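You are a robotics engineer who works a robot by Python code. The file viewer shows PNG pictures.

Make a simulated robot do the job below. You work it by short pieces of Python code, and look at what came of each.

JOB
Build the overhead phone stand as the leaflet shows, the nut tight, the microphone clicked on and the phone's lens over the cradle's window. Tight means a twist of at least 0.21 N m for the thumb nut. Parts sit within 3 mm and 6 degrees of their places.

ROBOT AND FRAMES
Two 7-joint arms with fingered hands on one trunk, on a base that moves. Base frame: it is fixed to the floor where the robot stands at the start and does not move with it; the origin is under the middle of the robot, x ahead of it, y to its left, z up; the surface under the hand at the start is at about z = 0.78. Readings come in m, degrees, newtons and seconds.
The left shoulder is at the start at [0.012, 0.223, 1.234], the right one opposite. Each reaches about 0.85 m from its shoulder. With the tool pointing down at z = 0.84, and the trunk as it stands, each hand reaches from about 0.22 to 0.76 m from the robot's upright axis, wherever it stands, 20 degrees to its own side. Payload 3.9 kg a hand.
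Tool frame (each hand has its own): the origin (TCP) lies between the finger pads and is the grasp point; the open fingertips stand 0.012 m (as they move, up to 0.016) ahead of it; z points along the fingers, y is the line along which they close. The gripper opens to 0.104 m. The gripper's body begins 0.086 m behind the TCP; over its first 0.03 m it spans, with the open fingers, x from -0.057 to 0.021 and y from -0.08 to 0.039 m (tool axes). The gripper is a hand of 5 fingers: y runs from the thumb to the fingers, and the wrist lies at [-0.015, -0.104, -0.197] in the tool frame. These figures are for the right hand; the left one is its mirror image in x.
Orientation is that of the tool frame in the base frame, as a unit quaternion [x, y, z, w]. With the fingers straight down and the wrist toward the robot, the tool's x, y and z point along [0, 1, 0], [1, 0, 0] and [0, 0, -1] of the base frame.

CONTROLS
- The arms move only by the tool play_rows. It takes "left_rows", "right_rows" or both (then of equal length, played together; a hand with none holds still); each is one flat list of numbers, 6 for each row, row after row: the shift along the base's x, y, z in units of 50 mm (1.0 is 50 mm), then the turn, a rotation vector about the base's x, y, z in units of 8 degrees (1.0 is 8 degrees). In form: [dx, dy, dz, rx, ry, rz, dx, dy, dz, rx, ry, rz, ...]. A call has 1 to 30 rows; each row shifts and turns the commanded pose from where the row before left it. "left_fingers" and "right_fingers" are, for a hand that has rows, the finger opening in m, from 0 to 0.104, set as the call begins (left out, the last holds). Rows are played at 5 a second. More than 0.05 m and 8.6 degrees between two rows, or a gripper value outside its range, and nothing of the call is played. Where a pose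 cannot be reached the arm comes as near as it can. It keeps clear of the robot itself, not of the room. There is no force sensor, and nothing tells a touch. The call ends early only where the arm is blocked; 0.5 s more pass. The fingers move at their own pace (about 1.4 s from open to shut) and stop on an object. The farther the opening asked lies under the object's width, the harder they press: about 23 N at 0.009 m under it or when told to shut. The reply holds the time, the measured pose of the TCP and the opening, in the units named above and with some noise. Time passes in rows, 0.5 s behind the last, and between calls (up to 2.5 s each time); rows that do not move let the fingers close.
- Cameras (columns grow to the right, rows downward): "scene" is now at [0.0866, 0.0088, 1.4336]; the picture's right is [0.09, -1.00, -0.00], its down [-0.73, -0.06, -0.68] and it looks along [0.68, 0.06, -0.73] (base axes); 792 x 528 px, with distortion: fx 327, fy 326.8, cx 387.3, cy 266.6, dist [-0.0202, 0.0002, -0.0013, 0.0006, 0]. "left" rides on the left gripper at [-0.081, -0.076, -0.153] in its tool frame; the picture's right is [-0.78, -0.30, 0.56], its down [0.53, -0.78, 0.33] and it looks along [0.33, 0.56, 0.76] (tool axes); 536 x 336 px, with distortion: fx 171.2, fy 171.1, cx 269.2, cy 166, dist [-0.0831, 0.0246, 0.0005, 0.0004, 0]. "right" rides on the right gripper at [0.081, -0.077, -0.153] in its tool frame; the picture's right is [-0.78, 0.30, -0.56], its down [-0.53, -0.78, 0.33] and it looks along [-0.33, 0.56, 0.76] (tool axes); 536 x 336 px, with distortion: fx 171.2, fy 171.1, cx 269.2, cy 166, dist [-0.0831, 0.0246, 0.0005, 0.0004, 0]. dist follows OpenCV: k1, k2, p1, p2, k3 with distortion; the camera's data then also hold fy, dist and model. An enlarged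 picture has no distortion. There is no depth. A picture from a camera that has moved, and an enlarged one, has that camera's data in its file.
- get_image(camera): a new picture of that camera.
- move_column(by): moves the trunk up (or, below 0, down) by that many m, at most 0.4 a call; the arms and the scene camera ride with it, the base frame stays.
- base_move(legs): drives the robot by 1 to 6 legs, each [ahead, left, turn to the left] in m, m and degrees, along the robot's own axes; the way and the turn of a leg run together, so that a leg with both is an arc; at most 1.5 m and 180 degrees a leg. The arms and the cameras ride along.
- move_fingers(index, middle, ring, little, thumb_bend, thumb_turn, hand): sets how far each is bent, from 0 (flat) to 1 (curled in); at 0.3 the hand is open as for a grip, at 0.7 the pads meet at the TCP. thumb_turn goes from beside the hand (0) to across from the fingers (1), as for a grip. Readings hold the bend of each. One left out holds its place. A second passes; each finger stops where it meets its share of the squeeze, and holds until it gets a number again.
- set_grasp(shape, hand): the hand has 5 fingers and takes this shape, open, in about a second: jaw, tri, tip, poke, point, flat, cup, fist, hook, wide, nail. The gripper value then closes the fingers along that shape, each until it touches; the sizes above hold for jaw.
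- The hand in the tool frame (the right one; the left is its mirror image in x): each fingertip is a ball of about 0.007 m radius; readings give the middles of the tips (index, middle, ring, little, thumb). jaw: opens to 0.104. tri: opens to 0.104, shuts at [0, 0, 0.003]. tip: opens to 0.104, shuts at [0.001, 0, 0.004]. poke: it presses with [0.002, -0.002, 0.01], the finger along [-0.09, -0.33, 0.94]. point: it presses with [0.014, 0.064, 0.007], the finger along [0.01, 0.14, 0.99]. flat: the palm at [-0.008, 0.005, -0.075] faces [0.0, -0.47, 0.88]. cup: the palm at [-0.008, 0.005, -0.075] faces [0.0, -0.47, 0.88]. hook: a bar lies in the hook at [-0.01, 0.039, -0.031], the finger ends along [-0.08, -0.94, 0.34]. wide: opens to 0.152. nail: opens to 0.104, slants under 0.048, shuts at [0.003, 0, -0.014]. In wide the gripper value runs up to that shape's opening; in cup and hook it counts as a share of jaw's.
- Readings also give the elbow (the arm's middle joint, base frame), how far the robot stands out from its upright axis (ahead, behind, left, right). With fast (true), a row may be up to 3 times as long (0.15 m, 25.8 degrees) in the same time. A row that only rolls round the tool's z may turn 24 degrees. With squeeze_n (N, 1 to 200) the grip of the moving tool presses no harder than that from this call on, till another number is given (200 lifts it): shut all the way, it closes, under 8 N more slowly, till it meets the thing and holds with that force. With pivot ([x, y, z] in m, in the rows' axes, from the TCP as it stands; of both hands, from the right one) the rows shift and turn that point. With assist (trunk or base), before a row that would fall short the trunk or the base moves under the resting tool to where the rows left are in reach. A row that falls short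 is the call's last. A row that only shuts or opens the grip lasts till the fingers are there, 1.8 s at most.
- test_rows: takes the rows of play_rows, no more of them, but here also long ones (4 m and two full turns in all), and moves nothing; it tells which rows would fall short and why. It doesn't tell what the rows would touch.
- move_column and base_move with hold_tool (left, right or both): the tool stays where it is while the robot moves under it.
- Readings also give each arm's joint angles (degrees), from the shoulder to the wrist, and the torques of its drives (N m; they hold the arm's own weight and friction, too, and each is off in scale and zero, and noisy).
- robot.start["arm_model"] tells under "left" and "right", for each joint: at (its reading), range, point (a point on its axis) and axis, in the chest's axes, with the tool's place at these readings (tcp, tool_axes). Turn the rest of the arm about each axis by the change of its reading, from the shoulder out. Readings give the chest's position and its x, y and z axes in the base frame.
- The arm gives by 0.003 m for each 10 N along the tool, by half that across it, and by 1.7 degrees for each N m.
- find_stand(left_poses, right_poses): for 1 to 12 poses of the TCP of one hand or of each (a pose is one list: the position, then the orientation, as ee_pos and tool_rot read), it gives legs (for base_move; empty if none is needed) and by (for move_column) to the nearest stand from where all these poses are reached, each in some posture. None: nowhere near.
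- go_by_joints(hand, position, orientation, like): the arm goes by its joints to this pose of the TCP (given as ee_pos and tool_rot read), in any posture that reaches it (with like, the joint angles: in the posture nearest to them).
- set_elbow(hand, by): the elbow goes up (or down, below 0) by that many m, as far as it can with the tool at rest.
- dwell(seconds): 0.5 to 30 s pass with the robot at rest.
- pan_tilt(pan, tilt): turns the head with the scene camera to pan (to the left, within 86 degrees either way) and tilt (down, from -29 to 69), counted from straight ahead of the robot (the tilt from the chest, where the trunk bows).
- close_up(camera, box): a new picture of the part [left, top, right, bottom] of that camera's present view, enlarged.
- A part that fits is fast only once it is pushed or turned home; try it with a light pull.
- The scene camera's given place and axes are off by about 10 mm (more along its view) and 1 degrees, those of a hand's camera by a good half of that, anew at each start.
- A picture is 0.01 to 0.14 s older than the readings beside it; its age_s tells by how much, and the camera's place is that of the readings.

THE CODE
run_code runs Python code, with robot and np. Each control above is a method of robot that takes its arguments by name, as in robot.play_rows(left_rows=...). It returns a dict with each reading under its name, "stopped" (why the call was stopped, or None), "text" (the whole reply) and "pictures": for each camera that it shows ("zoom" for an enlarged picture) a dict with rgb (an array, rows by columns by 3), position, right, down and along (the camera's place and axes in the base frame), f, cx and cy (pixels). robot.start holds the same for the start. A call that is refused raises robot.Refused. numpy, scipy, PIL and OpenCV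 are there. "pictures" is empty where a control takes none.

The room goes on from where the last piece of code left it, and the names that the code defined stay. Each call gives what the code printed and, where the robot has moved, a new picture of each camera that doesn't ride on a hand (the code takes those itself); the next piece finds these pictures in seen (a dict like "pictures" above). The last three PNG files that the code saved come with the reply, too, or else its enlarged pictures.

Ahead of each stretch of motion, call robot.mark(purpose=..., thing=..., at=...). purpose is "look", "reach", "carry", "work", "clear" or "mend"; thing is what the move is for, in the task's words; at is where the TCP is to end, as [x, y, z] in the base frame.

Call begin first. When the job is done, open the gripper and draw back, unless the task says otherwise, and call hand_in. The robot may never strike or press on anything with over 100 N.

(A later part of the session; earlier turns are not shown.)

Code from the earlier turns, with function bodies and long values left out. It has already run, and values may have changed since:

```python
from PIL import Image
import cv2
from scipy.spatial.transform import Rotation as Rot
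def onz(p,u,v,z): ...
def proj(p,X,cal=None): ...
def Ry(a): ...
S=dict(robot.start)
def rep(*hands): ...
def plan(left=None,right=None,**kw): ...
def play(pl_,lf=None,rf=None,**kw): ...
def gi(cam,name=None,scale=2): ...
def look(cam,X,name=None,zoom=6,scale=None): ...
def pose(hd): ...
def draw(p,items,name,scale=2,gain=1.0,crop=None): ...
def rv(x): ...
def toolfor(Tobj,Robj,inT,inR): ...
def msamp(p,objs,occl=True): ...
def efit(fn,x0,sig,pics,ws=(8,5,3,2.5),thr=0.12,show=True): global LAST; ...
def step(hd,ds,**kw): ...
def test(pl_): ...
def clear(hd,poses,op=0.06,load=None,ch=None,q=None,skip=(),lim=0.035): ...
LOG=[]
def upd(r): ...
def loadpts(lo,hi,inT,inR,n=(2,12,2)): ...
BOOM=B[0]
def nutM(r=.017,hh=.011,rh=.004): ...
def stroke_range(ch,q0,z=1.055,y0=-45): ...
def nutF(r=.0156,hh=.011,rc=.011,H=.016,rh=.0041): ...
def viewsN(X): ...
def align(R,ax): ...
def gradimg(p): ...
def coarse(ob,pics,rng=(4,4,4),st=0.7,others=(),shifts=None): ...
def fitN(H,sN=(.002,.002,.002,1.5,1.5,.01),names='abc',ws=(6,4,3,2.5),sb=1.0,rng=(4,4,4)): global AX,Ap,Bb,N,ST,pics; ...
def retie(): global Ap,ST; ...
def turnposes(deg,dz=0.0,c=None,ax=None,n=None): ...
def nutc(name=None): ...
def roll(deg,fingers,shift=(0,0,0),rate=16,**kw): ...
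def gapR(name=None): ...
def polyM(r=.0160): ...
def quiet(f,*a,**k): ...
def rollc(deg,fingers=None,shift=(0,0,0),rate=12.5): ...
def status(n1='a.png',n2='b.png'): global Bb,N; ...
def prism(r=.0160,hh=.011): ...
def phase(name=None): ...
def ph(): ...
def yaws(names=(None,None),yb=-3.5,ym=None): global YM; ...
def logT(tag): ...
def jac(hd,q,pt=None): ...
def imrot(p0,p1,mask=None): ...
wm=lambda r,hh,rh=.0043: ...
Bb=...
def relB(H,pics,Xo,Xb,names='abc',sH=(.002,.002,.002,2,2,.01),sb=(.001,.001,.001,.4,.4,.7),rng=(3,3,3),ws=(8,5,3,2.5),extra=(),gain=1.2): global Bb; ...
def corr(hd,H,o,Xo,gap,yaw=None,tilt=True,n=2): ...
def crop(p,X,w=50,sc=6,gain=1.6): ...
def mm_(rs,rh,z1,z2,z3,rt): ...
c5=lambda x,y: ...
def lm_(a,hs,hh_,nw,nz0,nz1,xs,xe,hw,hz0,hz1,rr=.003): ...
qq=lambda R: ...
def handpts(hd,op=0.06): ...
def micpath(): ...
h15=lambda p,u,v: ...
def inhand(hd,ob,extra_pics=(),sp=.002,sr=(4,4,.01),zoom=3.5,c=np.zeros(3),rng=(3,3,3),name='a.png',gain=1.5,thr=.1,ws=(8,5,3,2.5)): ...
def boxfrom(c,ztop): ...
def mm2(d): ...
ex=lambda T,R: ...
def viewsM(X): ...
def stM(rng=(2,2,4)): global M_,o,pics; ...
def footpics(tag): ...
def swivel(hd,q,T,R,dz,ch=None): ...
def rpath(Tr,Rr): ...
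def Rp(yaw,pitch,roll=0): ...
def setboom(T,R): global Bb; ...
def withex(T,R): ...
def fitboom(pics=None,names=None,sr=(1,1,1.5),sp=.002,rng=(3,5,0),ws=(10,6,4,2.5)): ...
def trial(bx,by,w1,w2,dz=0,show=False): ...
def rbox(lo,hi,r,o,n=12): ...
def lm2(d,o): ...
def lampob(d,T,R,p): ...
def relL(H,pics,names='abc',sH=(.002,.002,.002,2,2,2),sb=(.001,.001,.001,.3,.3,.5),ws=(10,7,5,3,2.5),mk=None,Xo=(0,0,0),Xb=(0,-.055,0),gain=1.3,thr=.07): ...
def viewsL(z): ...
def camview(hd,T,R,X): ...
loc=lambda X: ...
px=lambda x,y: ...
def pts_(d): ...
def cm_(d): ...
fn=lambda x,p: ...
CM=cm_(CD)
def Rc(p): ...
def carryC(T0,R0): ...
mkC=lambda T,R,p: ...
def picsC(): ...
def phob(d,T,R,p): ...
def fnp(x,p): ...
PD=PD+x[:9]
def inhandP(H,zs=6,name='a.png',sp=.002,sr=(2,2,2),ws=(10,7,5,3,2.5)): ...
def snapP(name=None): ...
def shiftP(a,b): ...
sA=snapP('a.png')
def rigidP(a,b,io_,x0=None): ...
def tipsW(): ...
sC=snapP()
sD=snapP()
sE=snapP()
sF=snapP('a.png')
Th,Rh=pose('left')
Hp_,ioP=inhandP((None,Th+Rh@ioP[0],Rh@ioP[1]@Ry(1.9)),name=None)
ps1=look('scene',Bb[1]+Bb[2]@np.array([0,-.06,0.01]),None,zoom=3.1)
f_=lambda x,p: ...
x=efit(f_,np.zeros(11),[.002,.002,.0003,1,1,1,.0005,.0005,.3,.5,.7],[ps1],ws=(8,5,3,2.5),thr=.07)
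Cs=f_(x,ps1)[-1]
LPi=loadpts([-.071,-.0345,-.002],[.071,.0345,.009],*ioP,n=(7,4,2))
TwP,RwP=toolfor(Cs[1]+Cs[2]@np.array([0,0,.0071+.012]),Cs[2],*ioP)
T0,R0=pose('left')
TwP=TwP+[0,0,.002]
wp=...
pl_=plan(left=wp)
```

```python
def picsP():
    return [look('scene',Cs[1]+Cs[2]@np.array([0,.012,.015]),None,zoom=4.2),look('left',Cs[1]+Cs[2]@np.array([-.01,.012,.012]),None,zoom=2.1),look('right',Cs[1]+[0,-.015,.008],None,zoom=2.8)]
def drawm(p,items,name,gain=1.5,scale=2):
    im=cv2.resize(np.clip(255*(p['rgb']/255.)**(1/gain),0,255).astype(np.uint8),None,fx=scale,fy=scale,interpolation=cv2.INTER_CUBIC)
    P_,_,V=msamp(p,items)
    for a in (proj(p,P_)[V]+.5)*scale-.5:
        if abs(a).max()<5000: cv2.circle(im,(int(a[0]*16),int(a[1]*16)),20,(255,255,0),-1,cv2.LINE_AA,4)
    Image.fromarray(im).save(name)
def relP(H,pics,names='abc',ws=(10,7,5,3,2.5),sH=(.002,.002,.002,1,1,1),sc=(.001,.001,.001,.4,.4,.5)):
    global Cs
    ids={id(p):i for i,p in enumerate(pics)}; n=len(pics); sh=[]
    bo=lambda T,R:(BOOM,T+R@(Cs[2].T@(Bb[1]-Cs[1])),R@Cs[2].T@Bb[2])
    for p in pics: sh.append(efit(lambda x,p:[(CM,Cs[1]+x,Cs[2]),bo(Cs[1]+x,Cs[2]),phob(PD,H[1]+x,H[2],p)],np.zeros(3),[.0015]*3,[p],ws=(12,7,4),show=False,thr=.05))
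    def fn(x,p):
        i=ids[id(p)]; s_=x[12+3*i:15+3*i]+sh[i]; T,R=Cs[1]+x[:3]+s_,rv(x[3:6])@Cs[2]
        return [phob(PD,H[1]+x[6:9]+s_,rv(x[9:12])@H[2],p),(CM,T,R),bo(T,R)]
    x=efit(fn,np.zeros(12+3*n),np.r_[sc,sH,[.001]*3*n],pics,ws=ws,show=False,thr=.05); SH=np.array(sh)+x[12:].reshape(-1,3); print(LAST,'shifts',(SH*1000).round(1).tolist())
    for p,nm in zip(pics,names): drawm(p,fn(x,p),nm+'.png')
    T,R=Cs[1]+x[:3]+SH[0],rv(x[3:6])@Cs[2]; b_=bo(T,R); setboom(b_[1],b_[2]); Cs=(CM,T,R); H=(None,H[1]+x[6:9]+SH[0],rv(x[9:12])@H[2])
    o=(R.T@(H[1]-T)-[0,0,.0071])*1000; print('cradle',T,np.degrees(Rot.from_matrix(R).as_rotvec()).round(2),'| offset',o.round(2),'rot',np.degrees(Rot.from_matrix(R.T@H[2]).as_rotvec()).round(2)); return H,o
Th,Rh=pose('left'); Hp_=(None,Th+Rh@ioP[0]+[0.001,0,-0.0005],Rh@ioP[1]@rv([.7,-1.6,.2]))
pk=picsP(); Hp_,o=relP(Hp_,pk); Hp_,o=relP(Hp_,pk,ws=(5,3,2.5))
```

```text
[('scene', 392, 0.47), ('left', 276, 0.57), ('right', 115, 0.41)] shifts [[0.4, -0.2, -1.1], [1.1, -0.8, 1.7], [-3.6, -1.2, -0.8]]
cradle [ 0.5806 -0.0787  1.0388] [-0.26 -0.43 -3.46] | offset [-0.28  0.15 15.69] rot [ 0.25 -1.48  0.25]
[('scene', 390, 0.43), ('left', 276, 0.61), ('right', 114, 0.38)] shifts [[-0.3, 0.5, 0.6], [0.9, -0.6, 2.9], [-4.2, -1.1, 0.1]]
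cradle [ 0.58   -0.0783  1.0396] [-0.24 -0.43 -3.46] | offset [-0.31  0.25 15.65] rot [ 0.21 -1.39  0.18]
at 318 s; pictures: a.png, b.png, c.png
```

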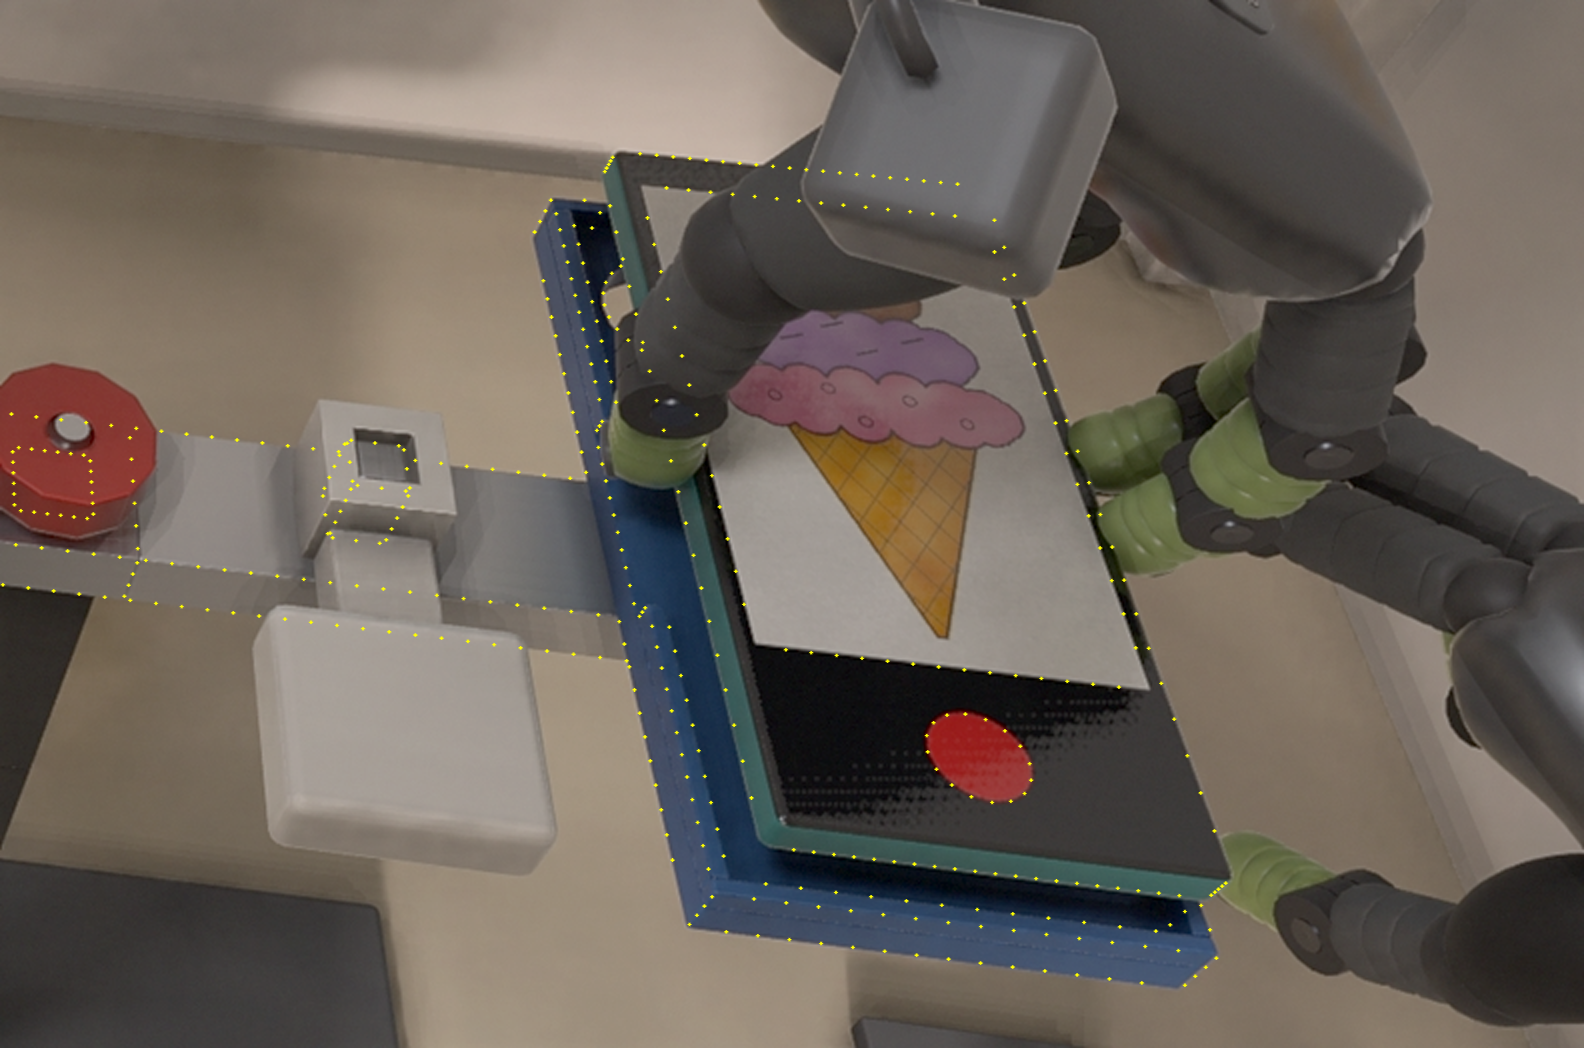

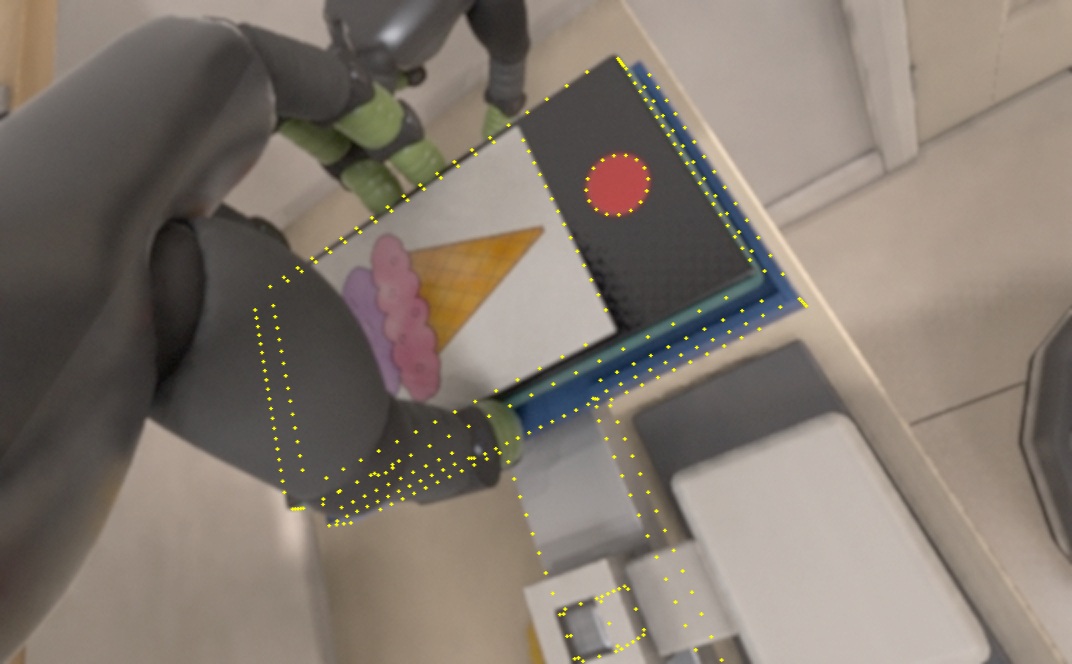

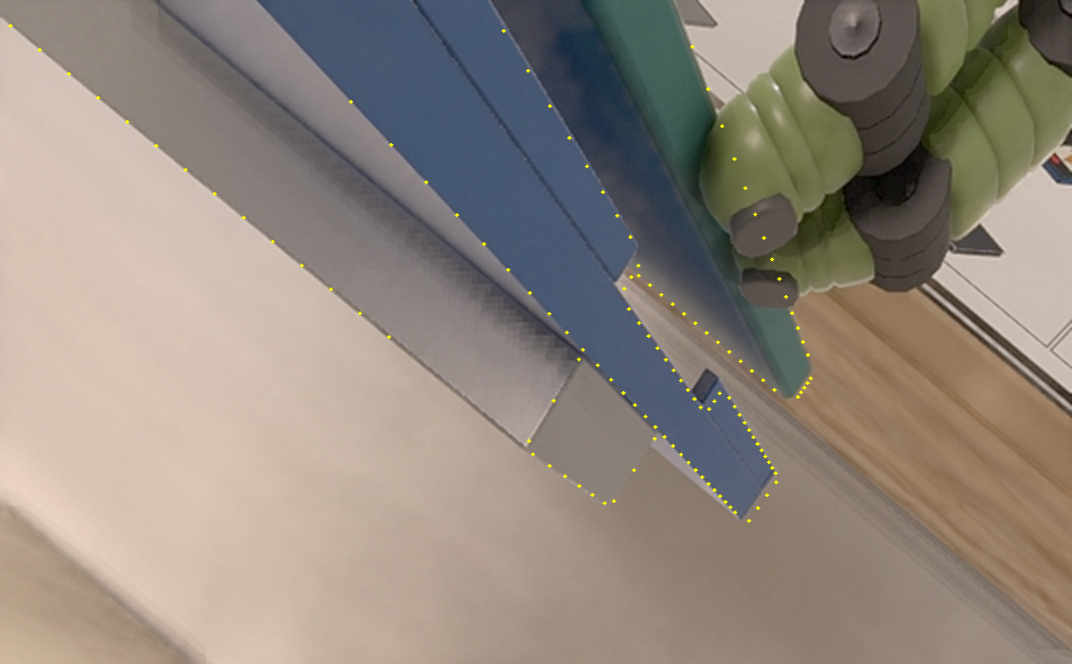

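```python
def corrP(H,o,gap,extra=(0,0,0),n=2):
    dR=Cs[2]@H[2].T; Th,Rh=pose('left'); tgt=H[1]-Cs[2]@np.array([o[0],o[1],o[2]-gap])/1000
    Tn=tgt-dR@(H[1]-Th); d=(Tn-Th)*1000+extra; w=np.degrees(Rot.from_matrix(dR).as_rotvec()); print('move',d.round(2),w.round(2))
    a=[.75,.25] if n==2 else [1.]
    step('left',[(d[0]*k,d[1]*k,d[2]/n,*(w*k)) for k in a]); return (None,tgt,Cs[2])
Hp_=corrP(Hp_,o,8.5,extra=(0.3,-0.7,0)); rep('left')
pk=picsP(); Hp_,o=relP(Hp_,pk,names=''); Hp_,o=relP(Hp_,pk,ws=(5,3,2.5))
```

```text
move [ 0.95 -0.98 -7.19] [-0.13  1.4  -0.18]
left [ 0.5831 -0.0799  1.067 ] y [-0.065 -0.998  0.009] z [ 0.002 -0.009 -1.   ] open 0.0619 q [96.5, -8.5, -92.3, 74.7, 104.5, -51.7, -13.6] elb [0.5462, 0.3262, 1.2686]
t 318.9 stopped None base [0.2131, 0.1737, -0.2] out [0.442, 0.335, 0.282, 0.503]
[('scene', 383, 0.49), ('left', 263, 0.43), ('right', 104, 0.37)] shifts [[0.4, 0.4, 0.3], [1.0, -0.7, 1.8], [-3.5, -1.7, -0.7]]
cradle [ 0.5796 -0.0781  1.0401] [-0.21 -0.41 -3.49] | offset [0.97 1.05 9.65] rot [ 0.14  0.55 -0.64]
[('scene', 381, 0.46), ('left', 263, 0.38), ('right', 108, 0.32)] shifts [[-0.0, 0.3, 0.3], [0.8, -1.1, 1.4], [-4.2, -2.2, -1.1]]
cradle [ 0.5794 -0.0778  1.0405] [-0.17 -0.37 -3.49] | offset [0.88 1.17 9.76] rot [ 0.08  0.61 -0.68]
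at 319 s; pictures: scene, a.png, b.png, c.png
```

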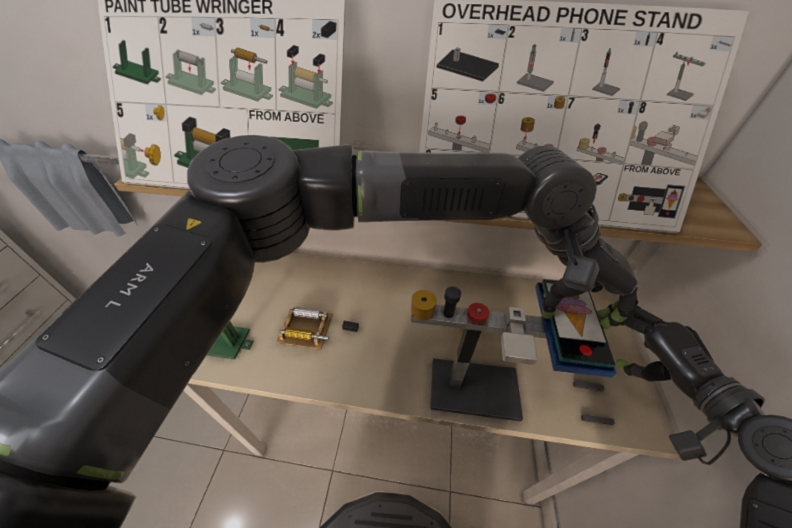

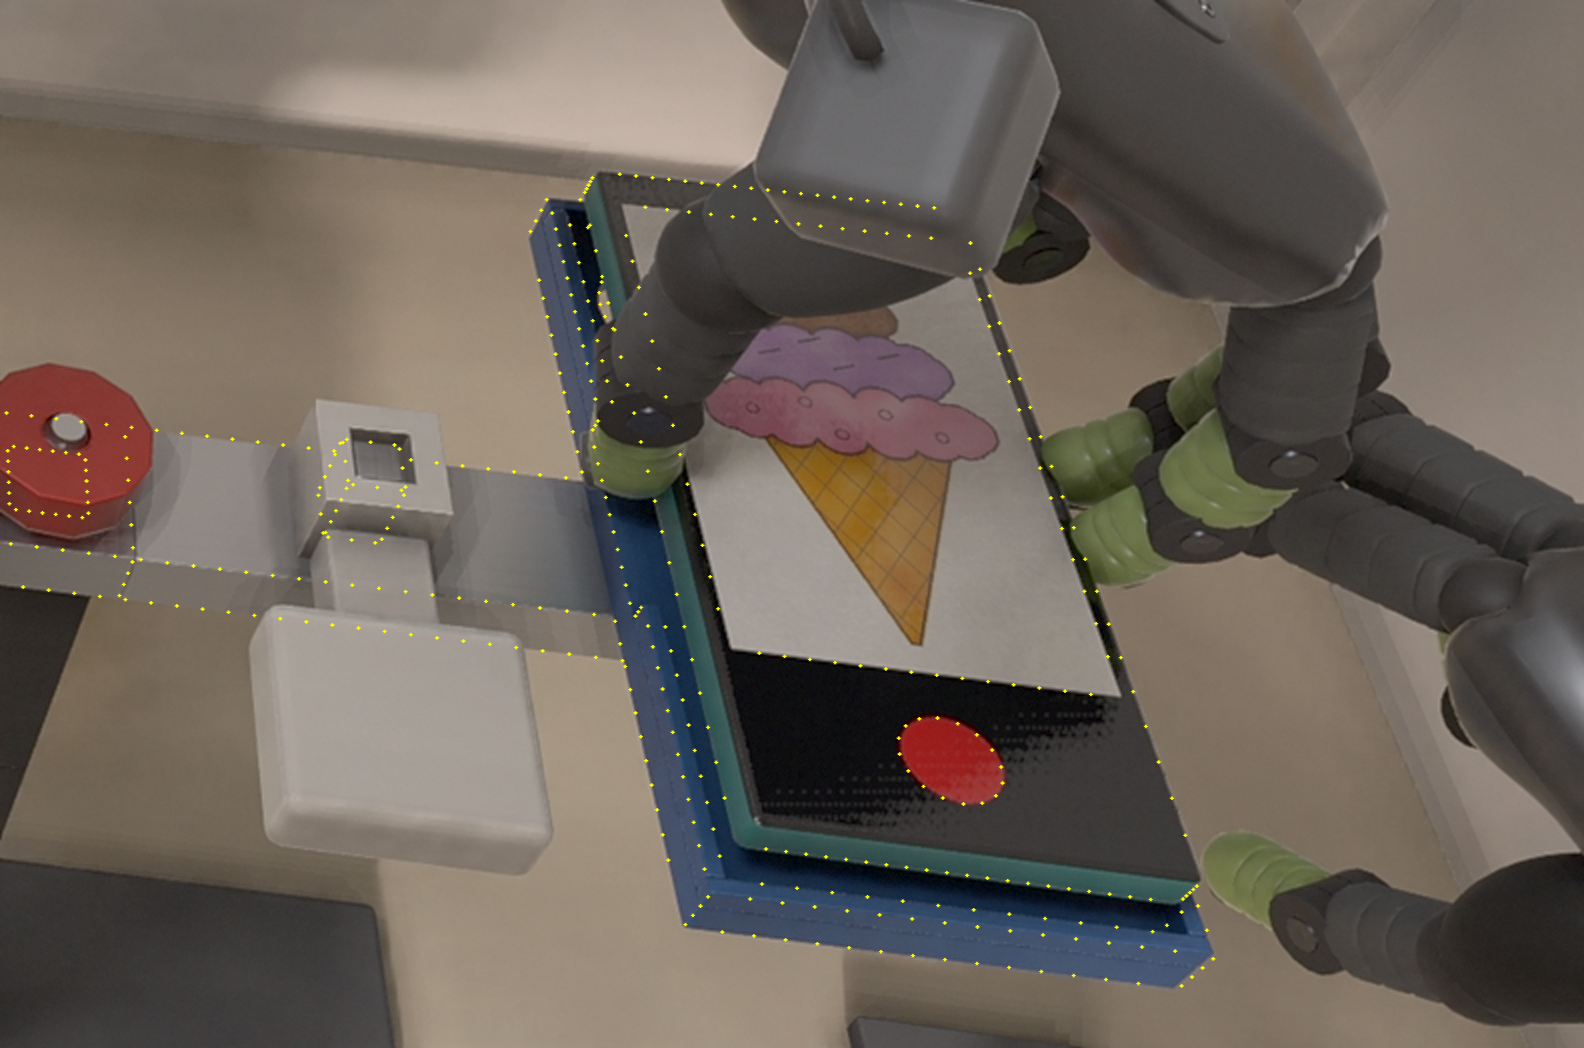

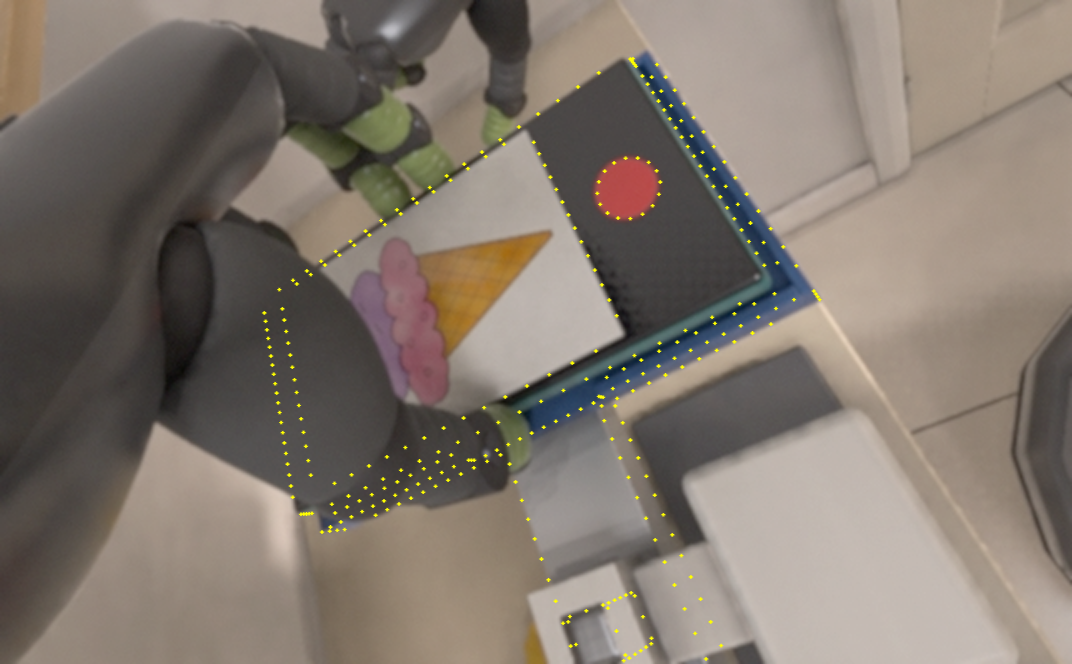

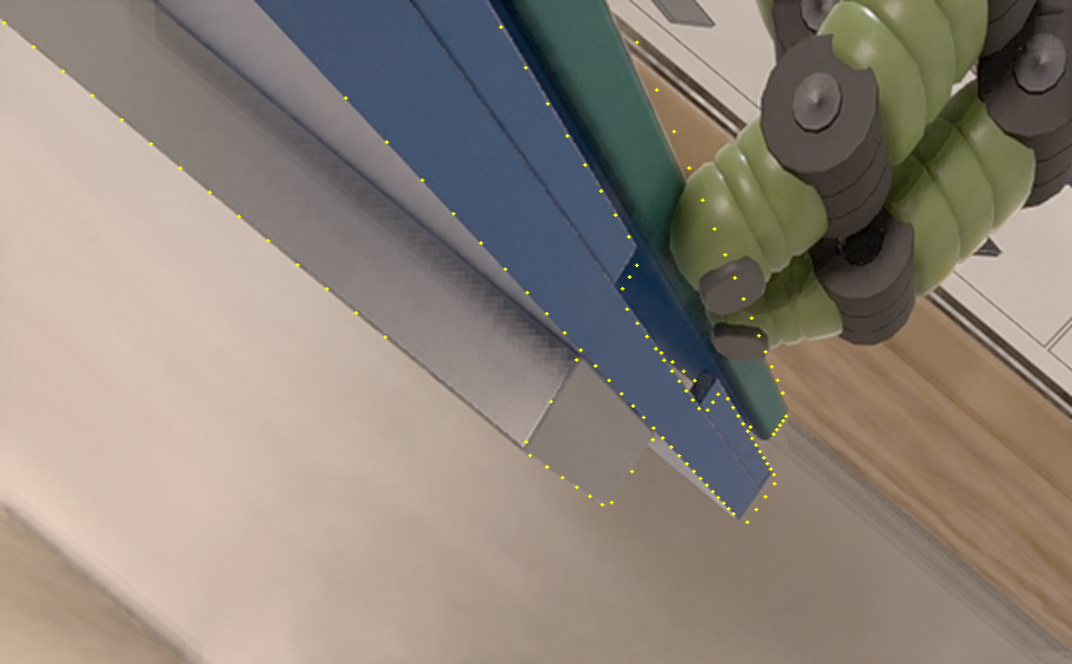

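```python
def gridP(H,pics):
    best=[]
    for dz in(-2.5,-1.5,-.5):
        for dy in(-1,0,1):
            for ry in (-.6,0):
                H2=(None,H[1]+np.array([0,dy,dz])/1000,H[2]@Ry(ry)); ids={id(p):i for i,p in enumerate(pics)}; n=len(pics)
                def fn(x,p):
                    i=ids[id(p)]; s_=x[6+3*i:9+3*i]+SH0[i]
                    return [phob(PD,H2[1]+x[:3]+s_,H2[2]@rv(x[3:6]),p),(CM,Cs[1]+s_,Cs[2])]
                x=efit(fn,np.zeros(6+3*n),np.r_[[.002]*3,1,1,1,[.0007]*3*n],pics,ws=(4,3,2.5),show=False,thr=.05)
                T,R=H2[1]+x[:3],H2[2]@rv(x[3:6]); print(dz,dy,ry,LAST,((Cs[2].T@(T-Cs[1])-[0,0,.0071])*1000).round(2),np.degrees(Rot.from_matrix(Cs[2].T@R).as_rotvec()).round(2)); best.append((T,R,fn,x))
    return best
SH0=np.array([[0,0,0],[0.8,-1.4,1.1],[-4.2,-2.5,-1.4]])/1000
pk[2]['ex']=[[(309,0),(345,0),(365,88),(343,88)]]
bs=gridP(Hp_,pk)
```

```text
-2.5 -1 -0.6 [('scene', 286, 0.46), ('left', 228, 0.45), ('right', 101, 0.64)] [1.03 0.82 9.06] [ 0.1   0.65 -0.74]
-2.5 -1 0 [('scene', 284, 0.42), ('left', 229, 0.44), ('right', 104, 0.74)] [0.93 0.61 8.73] [-0.41  1.07 -0.91]
-2.5 0 -0.6 [('scene', 277, 0.45), ('left', 229, 0.48), ('right', 98, 0.67)] [0.93 1.25 8.07] [ 2.19  0.96 -0.71]
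-2.5 0 0 [('scene', 282, 0.53), ('left', 226, 0.5), ('right', 95, 0.71)] [0.86 1.15 8.19] [ 1.33  1.69 -0.67]
-2.5 1 -0.6 [('scene', 267, 0.42), ('left', 202, 0.51), ('right', 102, 0.7)] [1.14 2.33 7.9 ] [-0.48  0.92 -1.21]
-2.5 1 0 [('scene', 265, 0.38), ('left', 205, 0.48), ('right', 102, 0.61)] [0.99 2.38 8.25] [-0.43  1.13 -1.03]
-1.5 -1 -0.6 [('scene', 286, 0.43), ('left', 226, 0.41), ('right', 105, 0.72)] [0.98 0.95 9.35] [ 0.22  0.64 -0.73]
-1.5 -1 0 [('scene', 284, 0.4), ('left', 225, 0.39), ('right', 108, 0.78)] [0.91 1.03 9.48] [ 0.27  0.71 -0.73]
-1.5 0 -0.6 [('scene', 288, 0.44), ('left', 226, 0.39), ('right', 106, 0.71)] [0.95 0.97 9.41] [ 0.16  0.63 -0.73]
-1.5 0 0 [('scene', 287, 0.41), ('left', 227, 0.4), ('right', 107, 0.67)] [0.9  0.99 9.4 ] [ 0.11  0.78 -0.78]
-1.5 1 -0.6 [('scene', 261, 0.43), ('left', 214, 0.55), ('right', 106, 0.65)] [1.04 2.38 9.17] [ 0.93  0.44 -0.72]
-1.5 1 0 [('scene', 273, 0.47), ('left', 228, 0.51), ('right', 104, 0.6)] [0.92 1.51 8.59] [ 0.99  1.13 -0.23]
-0.5 -1 -0.6 [('scene', 282, 0.4), ('left', 229, 0.4), ('right', 108, 0.72)] [0.94 1.   9.45] [ 0.3   0.67 -0.72]
-0.5 -1 0 [('scene', 284, 0.4), ('left', 228, 0.39), ('right', 108, 0.78)] [0.92 1.02 9.5 ] [ 0.29  0.7  -0.73]
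-0.5 0 -0.6 [('scene', 284, 0.38), ('left', 229, 0.38), ('right', 106, 0.72)] [0.94 1.08 9.58] [ 0.06  0.54 -0.65]
-0.5 0 0 [('scene', 284, 0.39), ('left', 228, 0.38), ('right', 106, 0.69)] [0.89 1.08 9.6 ] [ 0.11  0.67 -0.72]
-0.5 1 -0.6 [('scene', 286, 0.4), ('left', 226, 0.38), ('right', 107, 0.72)] [0.94 1.1  9.5 ] [ 0.15  0.55 -0.63]
-0.5 1 0 [('scene', 283, 0.38), ('left', 226, 0.38), ('right', 108, 0.74)] [0.89 1.15 9.6 ] [ 0.11  0.62 -0.64]
at 319 s; pictures: none, as the robot has not moved
```

```python
T_,R_=bs[8][0],bs[8][1]; Hp_=(None,T_,R_); o=np.array([0.85,0.85,9.2])
Hp_=corrP(Hp_,o,6.0,n=1); rep('left')
pk=picsP(); pk[2]['ex']=[[(309,0),(345,0),(365,88),(343,88)]]; Hp_,o=relP(Hp_,pk,names='',ws=(7,5,3,2.5)); Hp_,o=relP(Hp_,pk,ws=(4,3,2.5))
```

```text
move [-0.95 -0.74 -3.16] [-0.2  -0.62  0.74]
left [ 0.5821 -0.0811  1.0646] y [-0.046 -0.999  0.016] z [ 0.013 -0.017 -1.   ] open 0.0619 q [98.5, -8.4, -94.1, 76.0, 105.1, -49.4, -11.5] elb [0.5434, 0.329, 1.2744]
t 319.6 stopped None base [0.2131, 0.1737, -0.2] out [0.442, 0.338, 0.282, 0.503]
[('scene', 368, 0.44), ('left', 259, 0.41), ('right', 104, 0.4)] shifts [[-0.4, -0.2, 0.6], [0.9, -1.4, 1.6], [-4.1, -2.8, -1.4]]
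cradle [ 0.5791 -0.0781  1.0406] [-0.02 -0.33 -3.46] | offset [-0.22  0.02  7.1 ] rot [-0.23 -0.09  0.32]
[('scene', 365, 0.44), ('left', 264, 0.43), ('right', 106, 0.39)] shifts [[0.4, -0.2, -0.4], [1.5, -1.2, 0.8], [-3.6, -2.7, -1.9]]
cradle [ 0.5793 -0.0783  1.0401] [ 0.02 -0.33 -3.46] | offset [-0.24  0.05  7.28] rot [-0.32 -0.1   0.36]
at 320 s; pictures: scene, a.png, b.png, c.png
```

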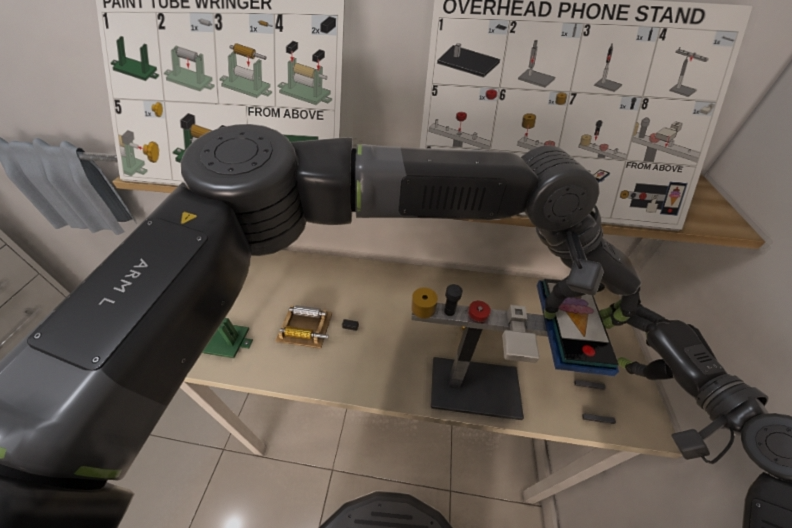

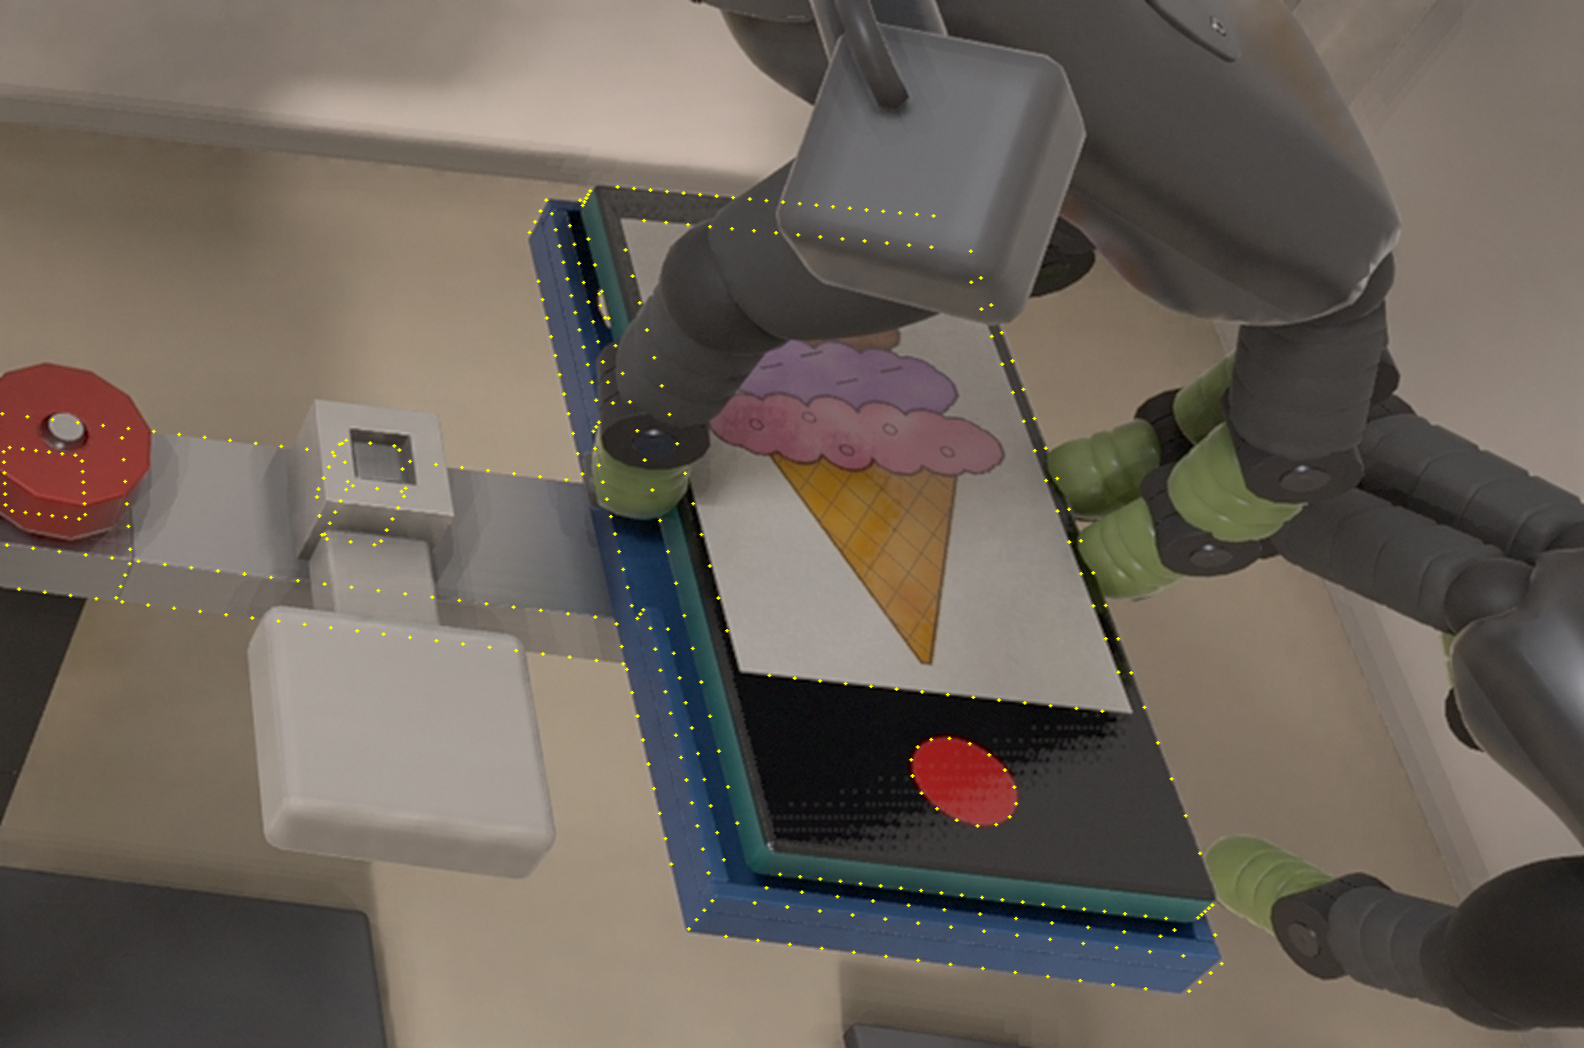

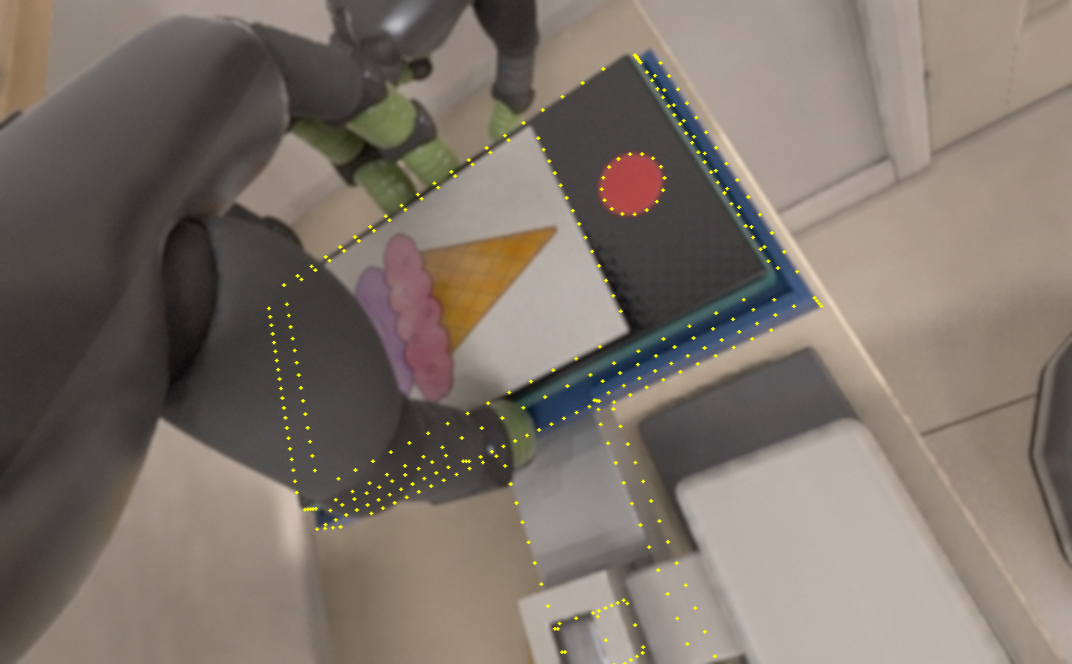

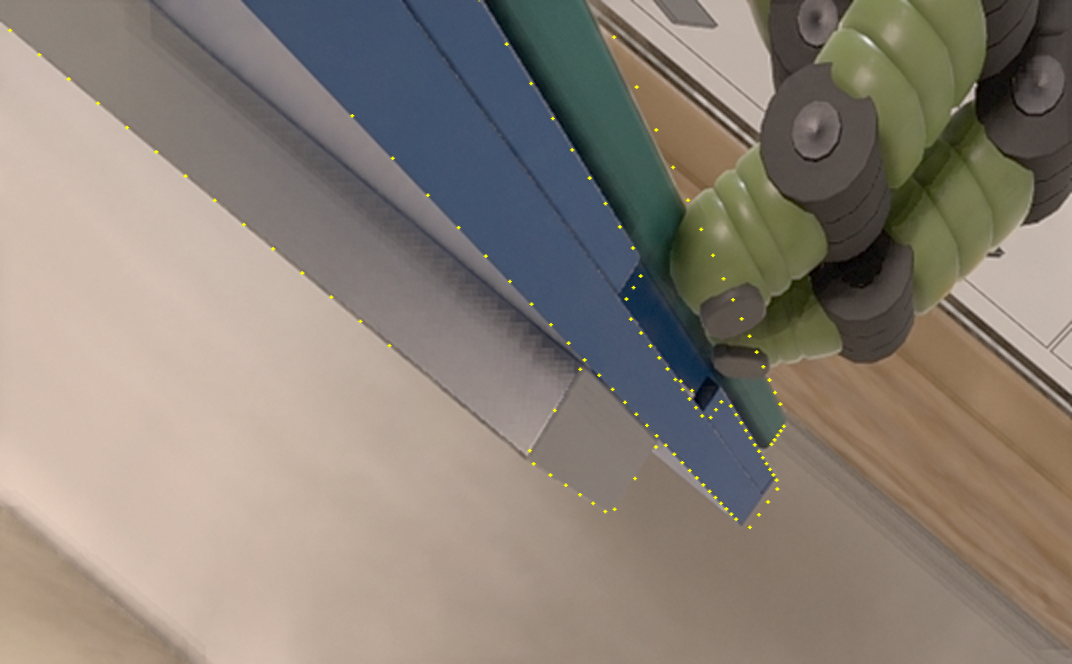

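```python
print([ (L_['time_s'],L_['left_joint torques']) for L_ in LOG[-4:]])
za=look('scene',Cs[1]+Cs[2]@np.array([-.066,0,.012]),None,zoom=9); zb=look('right',Cs[1]+Cs[2]@np.array([-.02,-.038,.012]),None,zoom=3); zc=look('left',Cs[1]+Cs[2]@np.array([-.068,0.003,.012]),None,zoom=4.2)
draw(za,[],'a.png',gain=1.9); draw(zb,[],'b.png',gain=1.6); draw(zc,[],'c.png',gain=1.7);
```

```text
[(312.1, [19.1, -0.28, 6.47, -0.18, -0.41, 0.53, -0.05]), (318.0, [16.43, 0.48, 8.44, -1.09, 0.29, 0.9, -0.14]), (318.9, [17.02, 0.3, 8.23, -0.92, 0.22, 1.12, -0.09]), (319.6, [15.87, 1.54, 8.25, -0.94, 0.18, 1.05, -0.07])]
at 320 s; pictures: a.png, b.png, c.png
```

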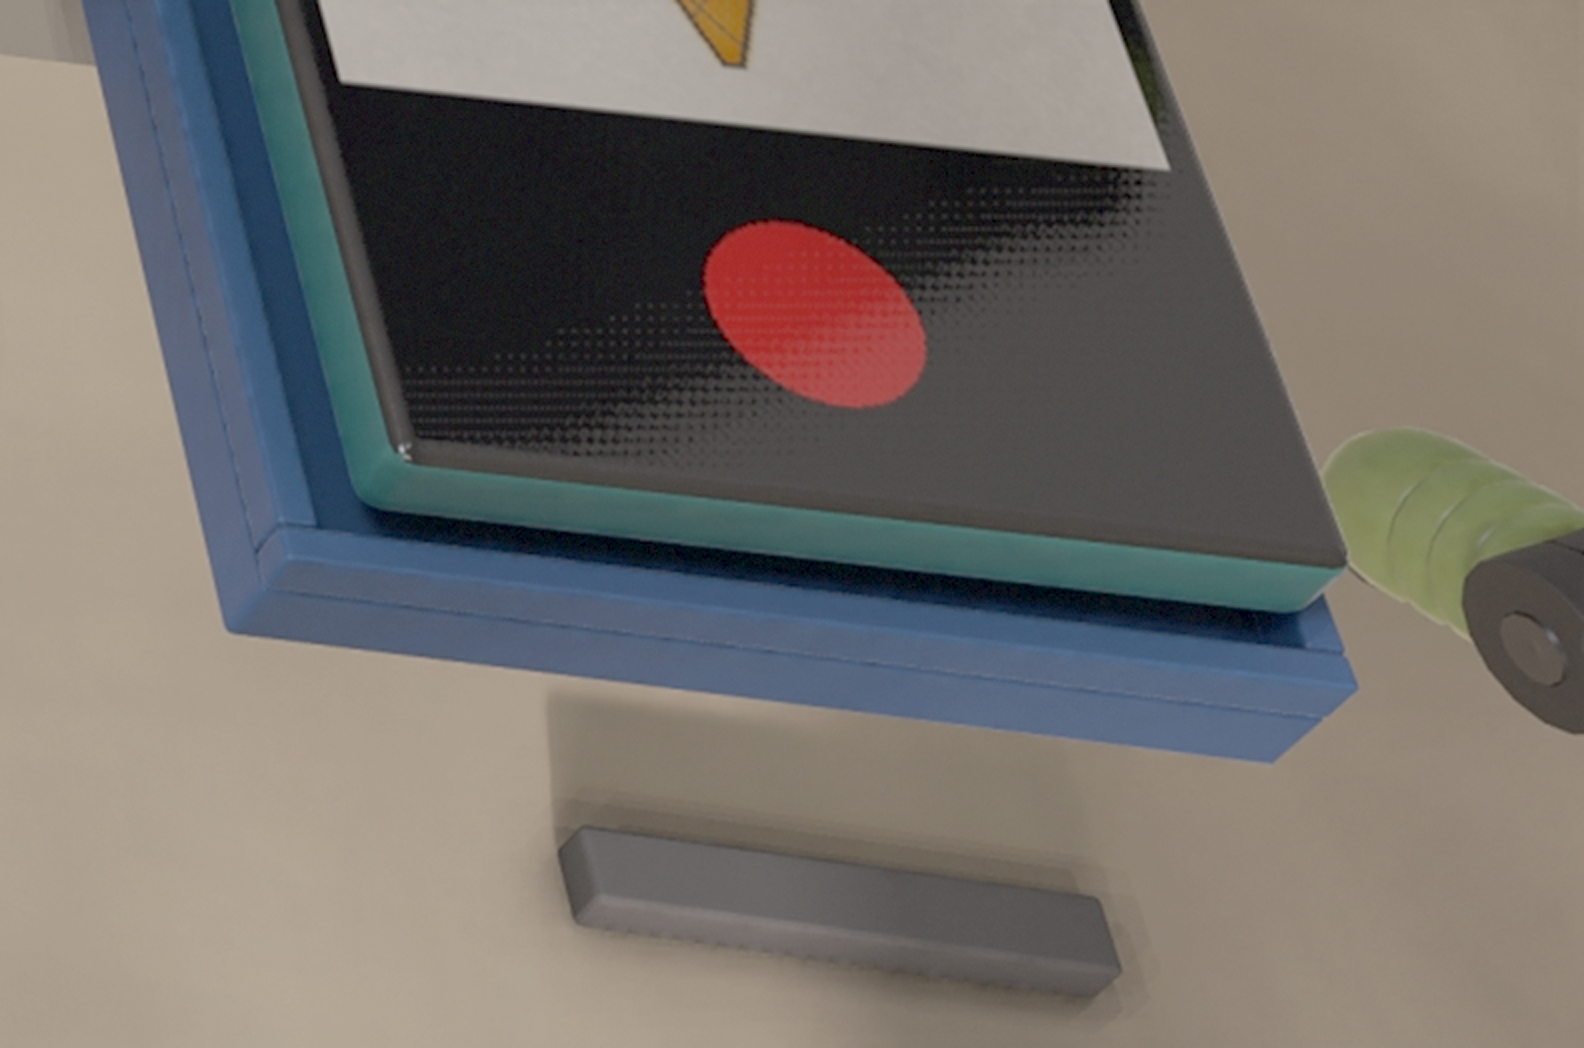

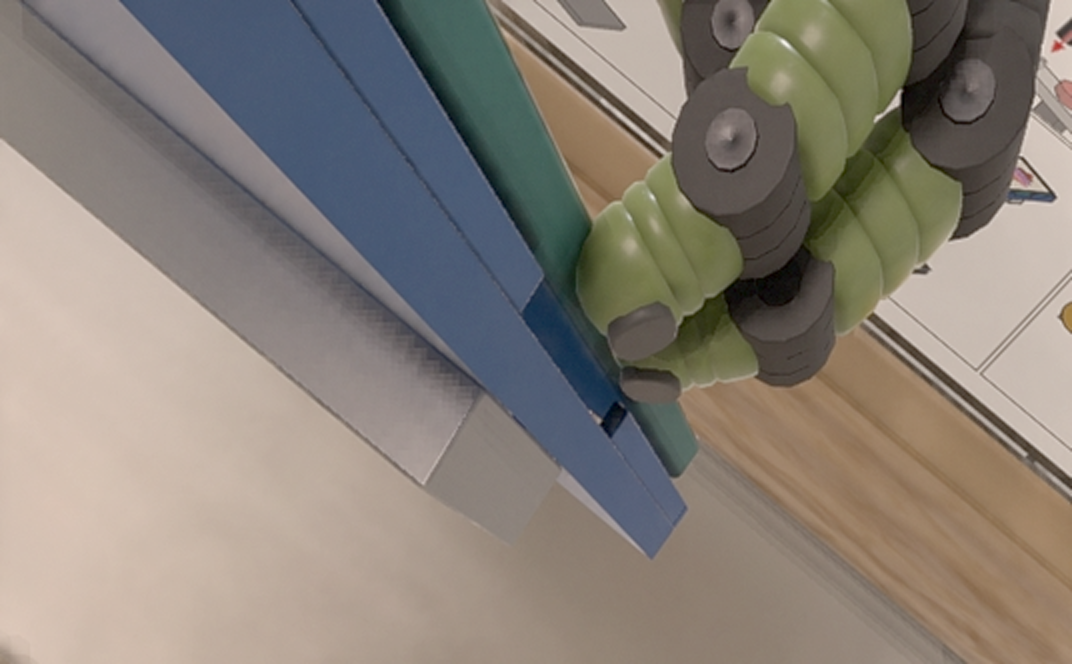

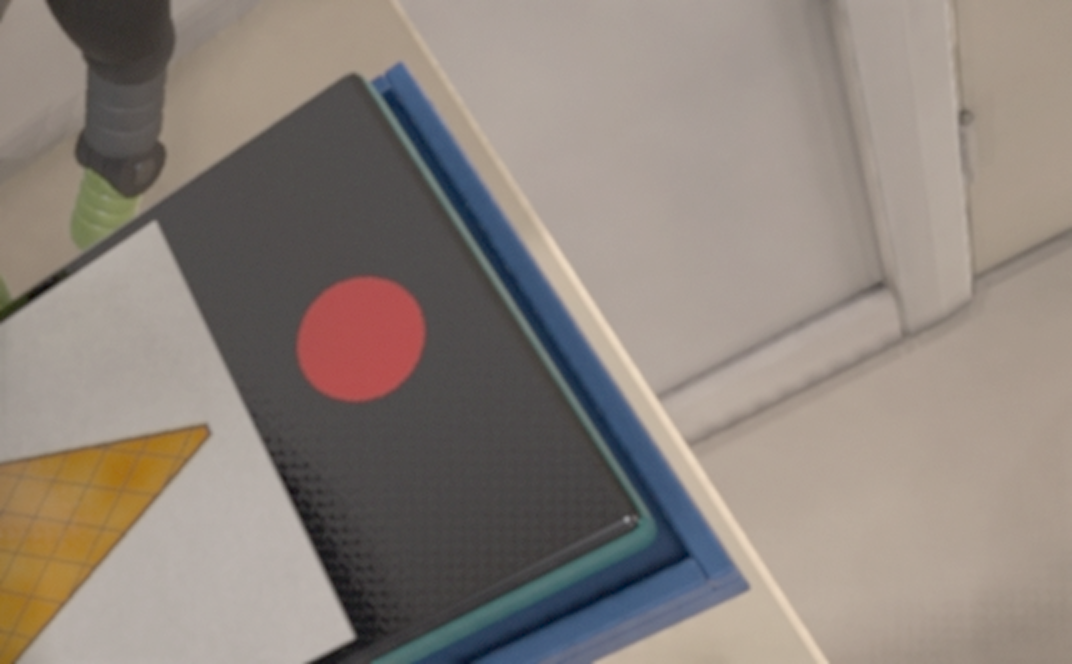

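```python
def inC(p,u,v,z):
    o_=np.array(p['position']); X=onz(p,u,v,Cs[1][2]+z); d_=X-o_; o2=Cs[2].T@(o_-Cs[1]); d2=Cs[2].T@d_; return ((o2+d2*(z-o2[2])/d2[2])*1000)[:2].round(2)
print('left cam at',Cs[2].T@(np.array(zc['position'])-Cs[1]))
print('left: rim top outer corners',inC(zc,402/2,63/2,.012),inC(zc,738/2,572/2,.012),'inner corner',inC(zc,693/2,558/2,.012))
for zz in(.019,.0203,.0225): print(zz,'button',inC(zc,361.5/2,339.5/2,zz),'screen',inC(zc,157/2,220/2,zz),inC(zc,357/2,637/2,zz),'corner',inC(zc,354/2,72/2,zz))
print('scene: rim top',inC(za,1357/2,686/2,.012),inC(za,286/2,560/2,.012),'inner',inC(za,314/2,527/2,.012),inC(za,1305/2,648/2,.012),'bottom',inC(za,227/2,630/2,0),inC(za,1273/2,763/2,0))
for zz in(.019,.0203,.0225): print(zz,'button',inC(za,814.5/2,313.5/2,zz),'screen',inC(za,1170/2,170/2,zz),inC(za,340/2,82/2,zz))
print(PD*1000)
```

```text
left cam at [-0.0812  0.0752  0.1754]
left: rim top outer corners [-73.71 -39.52] [-73.95  38.13] inner corner [-70.96  34.95]
0.019 button [-52.45  -3.31] screen [-35.38 -35.38] [-36.09  28.72] corner [-68.24 -37.69]
0.0203 button [-52.66  -2.66] screen [-35.74 -34.46] [-36.45  29.09] corner [-68.32 -36.74]
0.0225 button [-53.03  -1.56] screen [-36.35 -32.9 ] [-37.04  29.73] corner [-68.46 -35.15]
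scene: rim top [-74.53 -38.38] [-75.04  38.62] inner [-71.95  35.92] [-71.9  -35.56] bottom [-74.89  38.55] [-75.11 -38.07]
0.019 button [-52.36  -2.74] screen [-35.51 -33.92] [-36.25  28.86]
0.0203 button [-53.18  -1.95] screen [-36.39 -33.03] [-37.13  29.54]
0.0225 button [-54.58  -0.62] screen [-37.88 -31.53] [-38.61  30.69]
[ 70.9104  34.2413   8.2      1.6913 -38.2188  61.681   31.2855 -54.4647   7.8357]
at 320 s; pictures: none, as the robot has not moved
```

```python
PD[2]=.009
d=Cs[2]@np.array([-0.4,1.1,0.6]); step('left',[tuple(d)+(0,0,-0.55)]); rep('left'); print(S['left_joint torques'])
Hp_=(None,Cs[1]+Cs[2]@np.array([0.0002,0,.0071+.0055]),Cs[2])
pk=picsP(); pk[2]['ex']=[[(295,0),(345,0),(365,100),(335,100)]]; Hp_,o=relP(Hp_,pk,names='',ws=(7,5,3,2.5),sH=(.002,.002,.0007,.5,.5,1)); Hp_,o=relP(Hp_,pk,ws=(4,3,2.5),names='',sH=(.002,.002,.0007,.5,.5,1))
def zooms():
    global za,zb,zc
    za=look('scene',Cs[1]+Cs[2]@np.array([-.066,0,.012]),None,zoom=9); zb=look('right',Cs[1]+Cs[2]@np.array([-.02,-.038,.012]),None,zoom=3); zc=look('left',Cs[1]+Cs[2]@np.array([-.068,0.003,.012]),None,zoom=4.2)
    draw(za,[],'a.png',gain=1.9); draw(zb,[],'b.png',gain=1.6); draw(zc,[],'c.png',gain=1.7)
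zooms()
```

```text
left [ 0.5813 -0.0805  1.0651] y [-0.057 -0.998  0.013] z [ 0.012 -0.013 -1.   ] open 0.0626 q [98.3, -8.3, -93.8, 75.8, 105.4, -49.8, -12.3] elb [0.5451, 0.3272, 1.27]
t 320.6 stopped None base [0.2131, 0.1737, -0.2] out [0.442, 0.338, 0.282, 0.503]
[16.93, 1.39, 8.07, -1.7, 0.24, 1.0, -0.06]
[('scene', 370, 0.42), ('left', 264, 0.42), ('right', 108, 0.46)] shifts [[0.3, -0.3, -0.4], [0.2, -1.1, 1.3], [-4.7, -1.8, -1.3]]
cradle [ 0.5797 -0.0786  1.0395] [-0.05 -0.39 -3.51] | offset [-0.69  0.21  6.31] rot [-0.33 -0.62 -0.28]
[('scene', 373, 0.4), ('left', 266, 0.41), ('right', 112, 0.46)] shifts [[0.2, 0.1, 0.1], [0.2, -0.8, 1.8], [-4.9, -1.7, -0.7]]
cradle [ 0.5797 -0.0787  1.0393] [-0.02 -0.39 -3.51] | offset [-0.72  0.36  6.78] rot [-0.3  -0.96 -0.19]
at 321 s; pictures: scene, a.png, b.png, c.png
```

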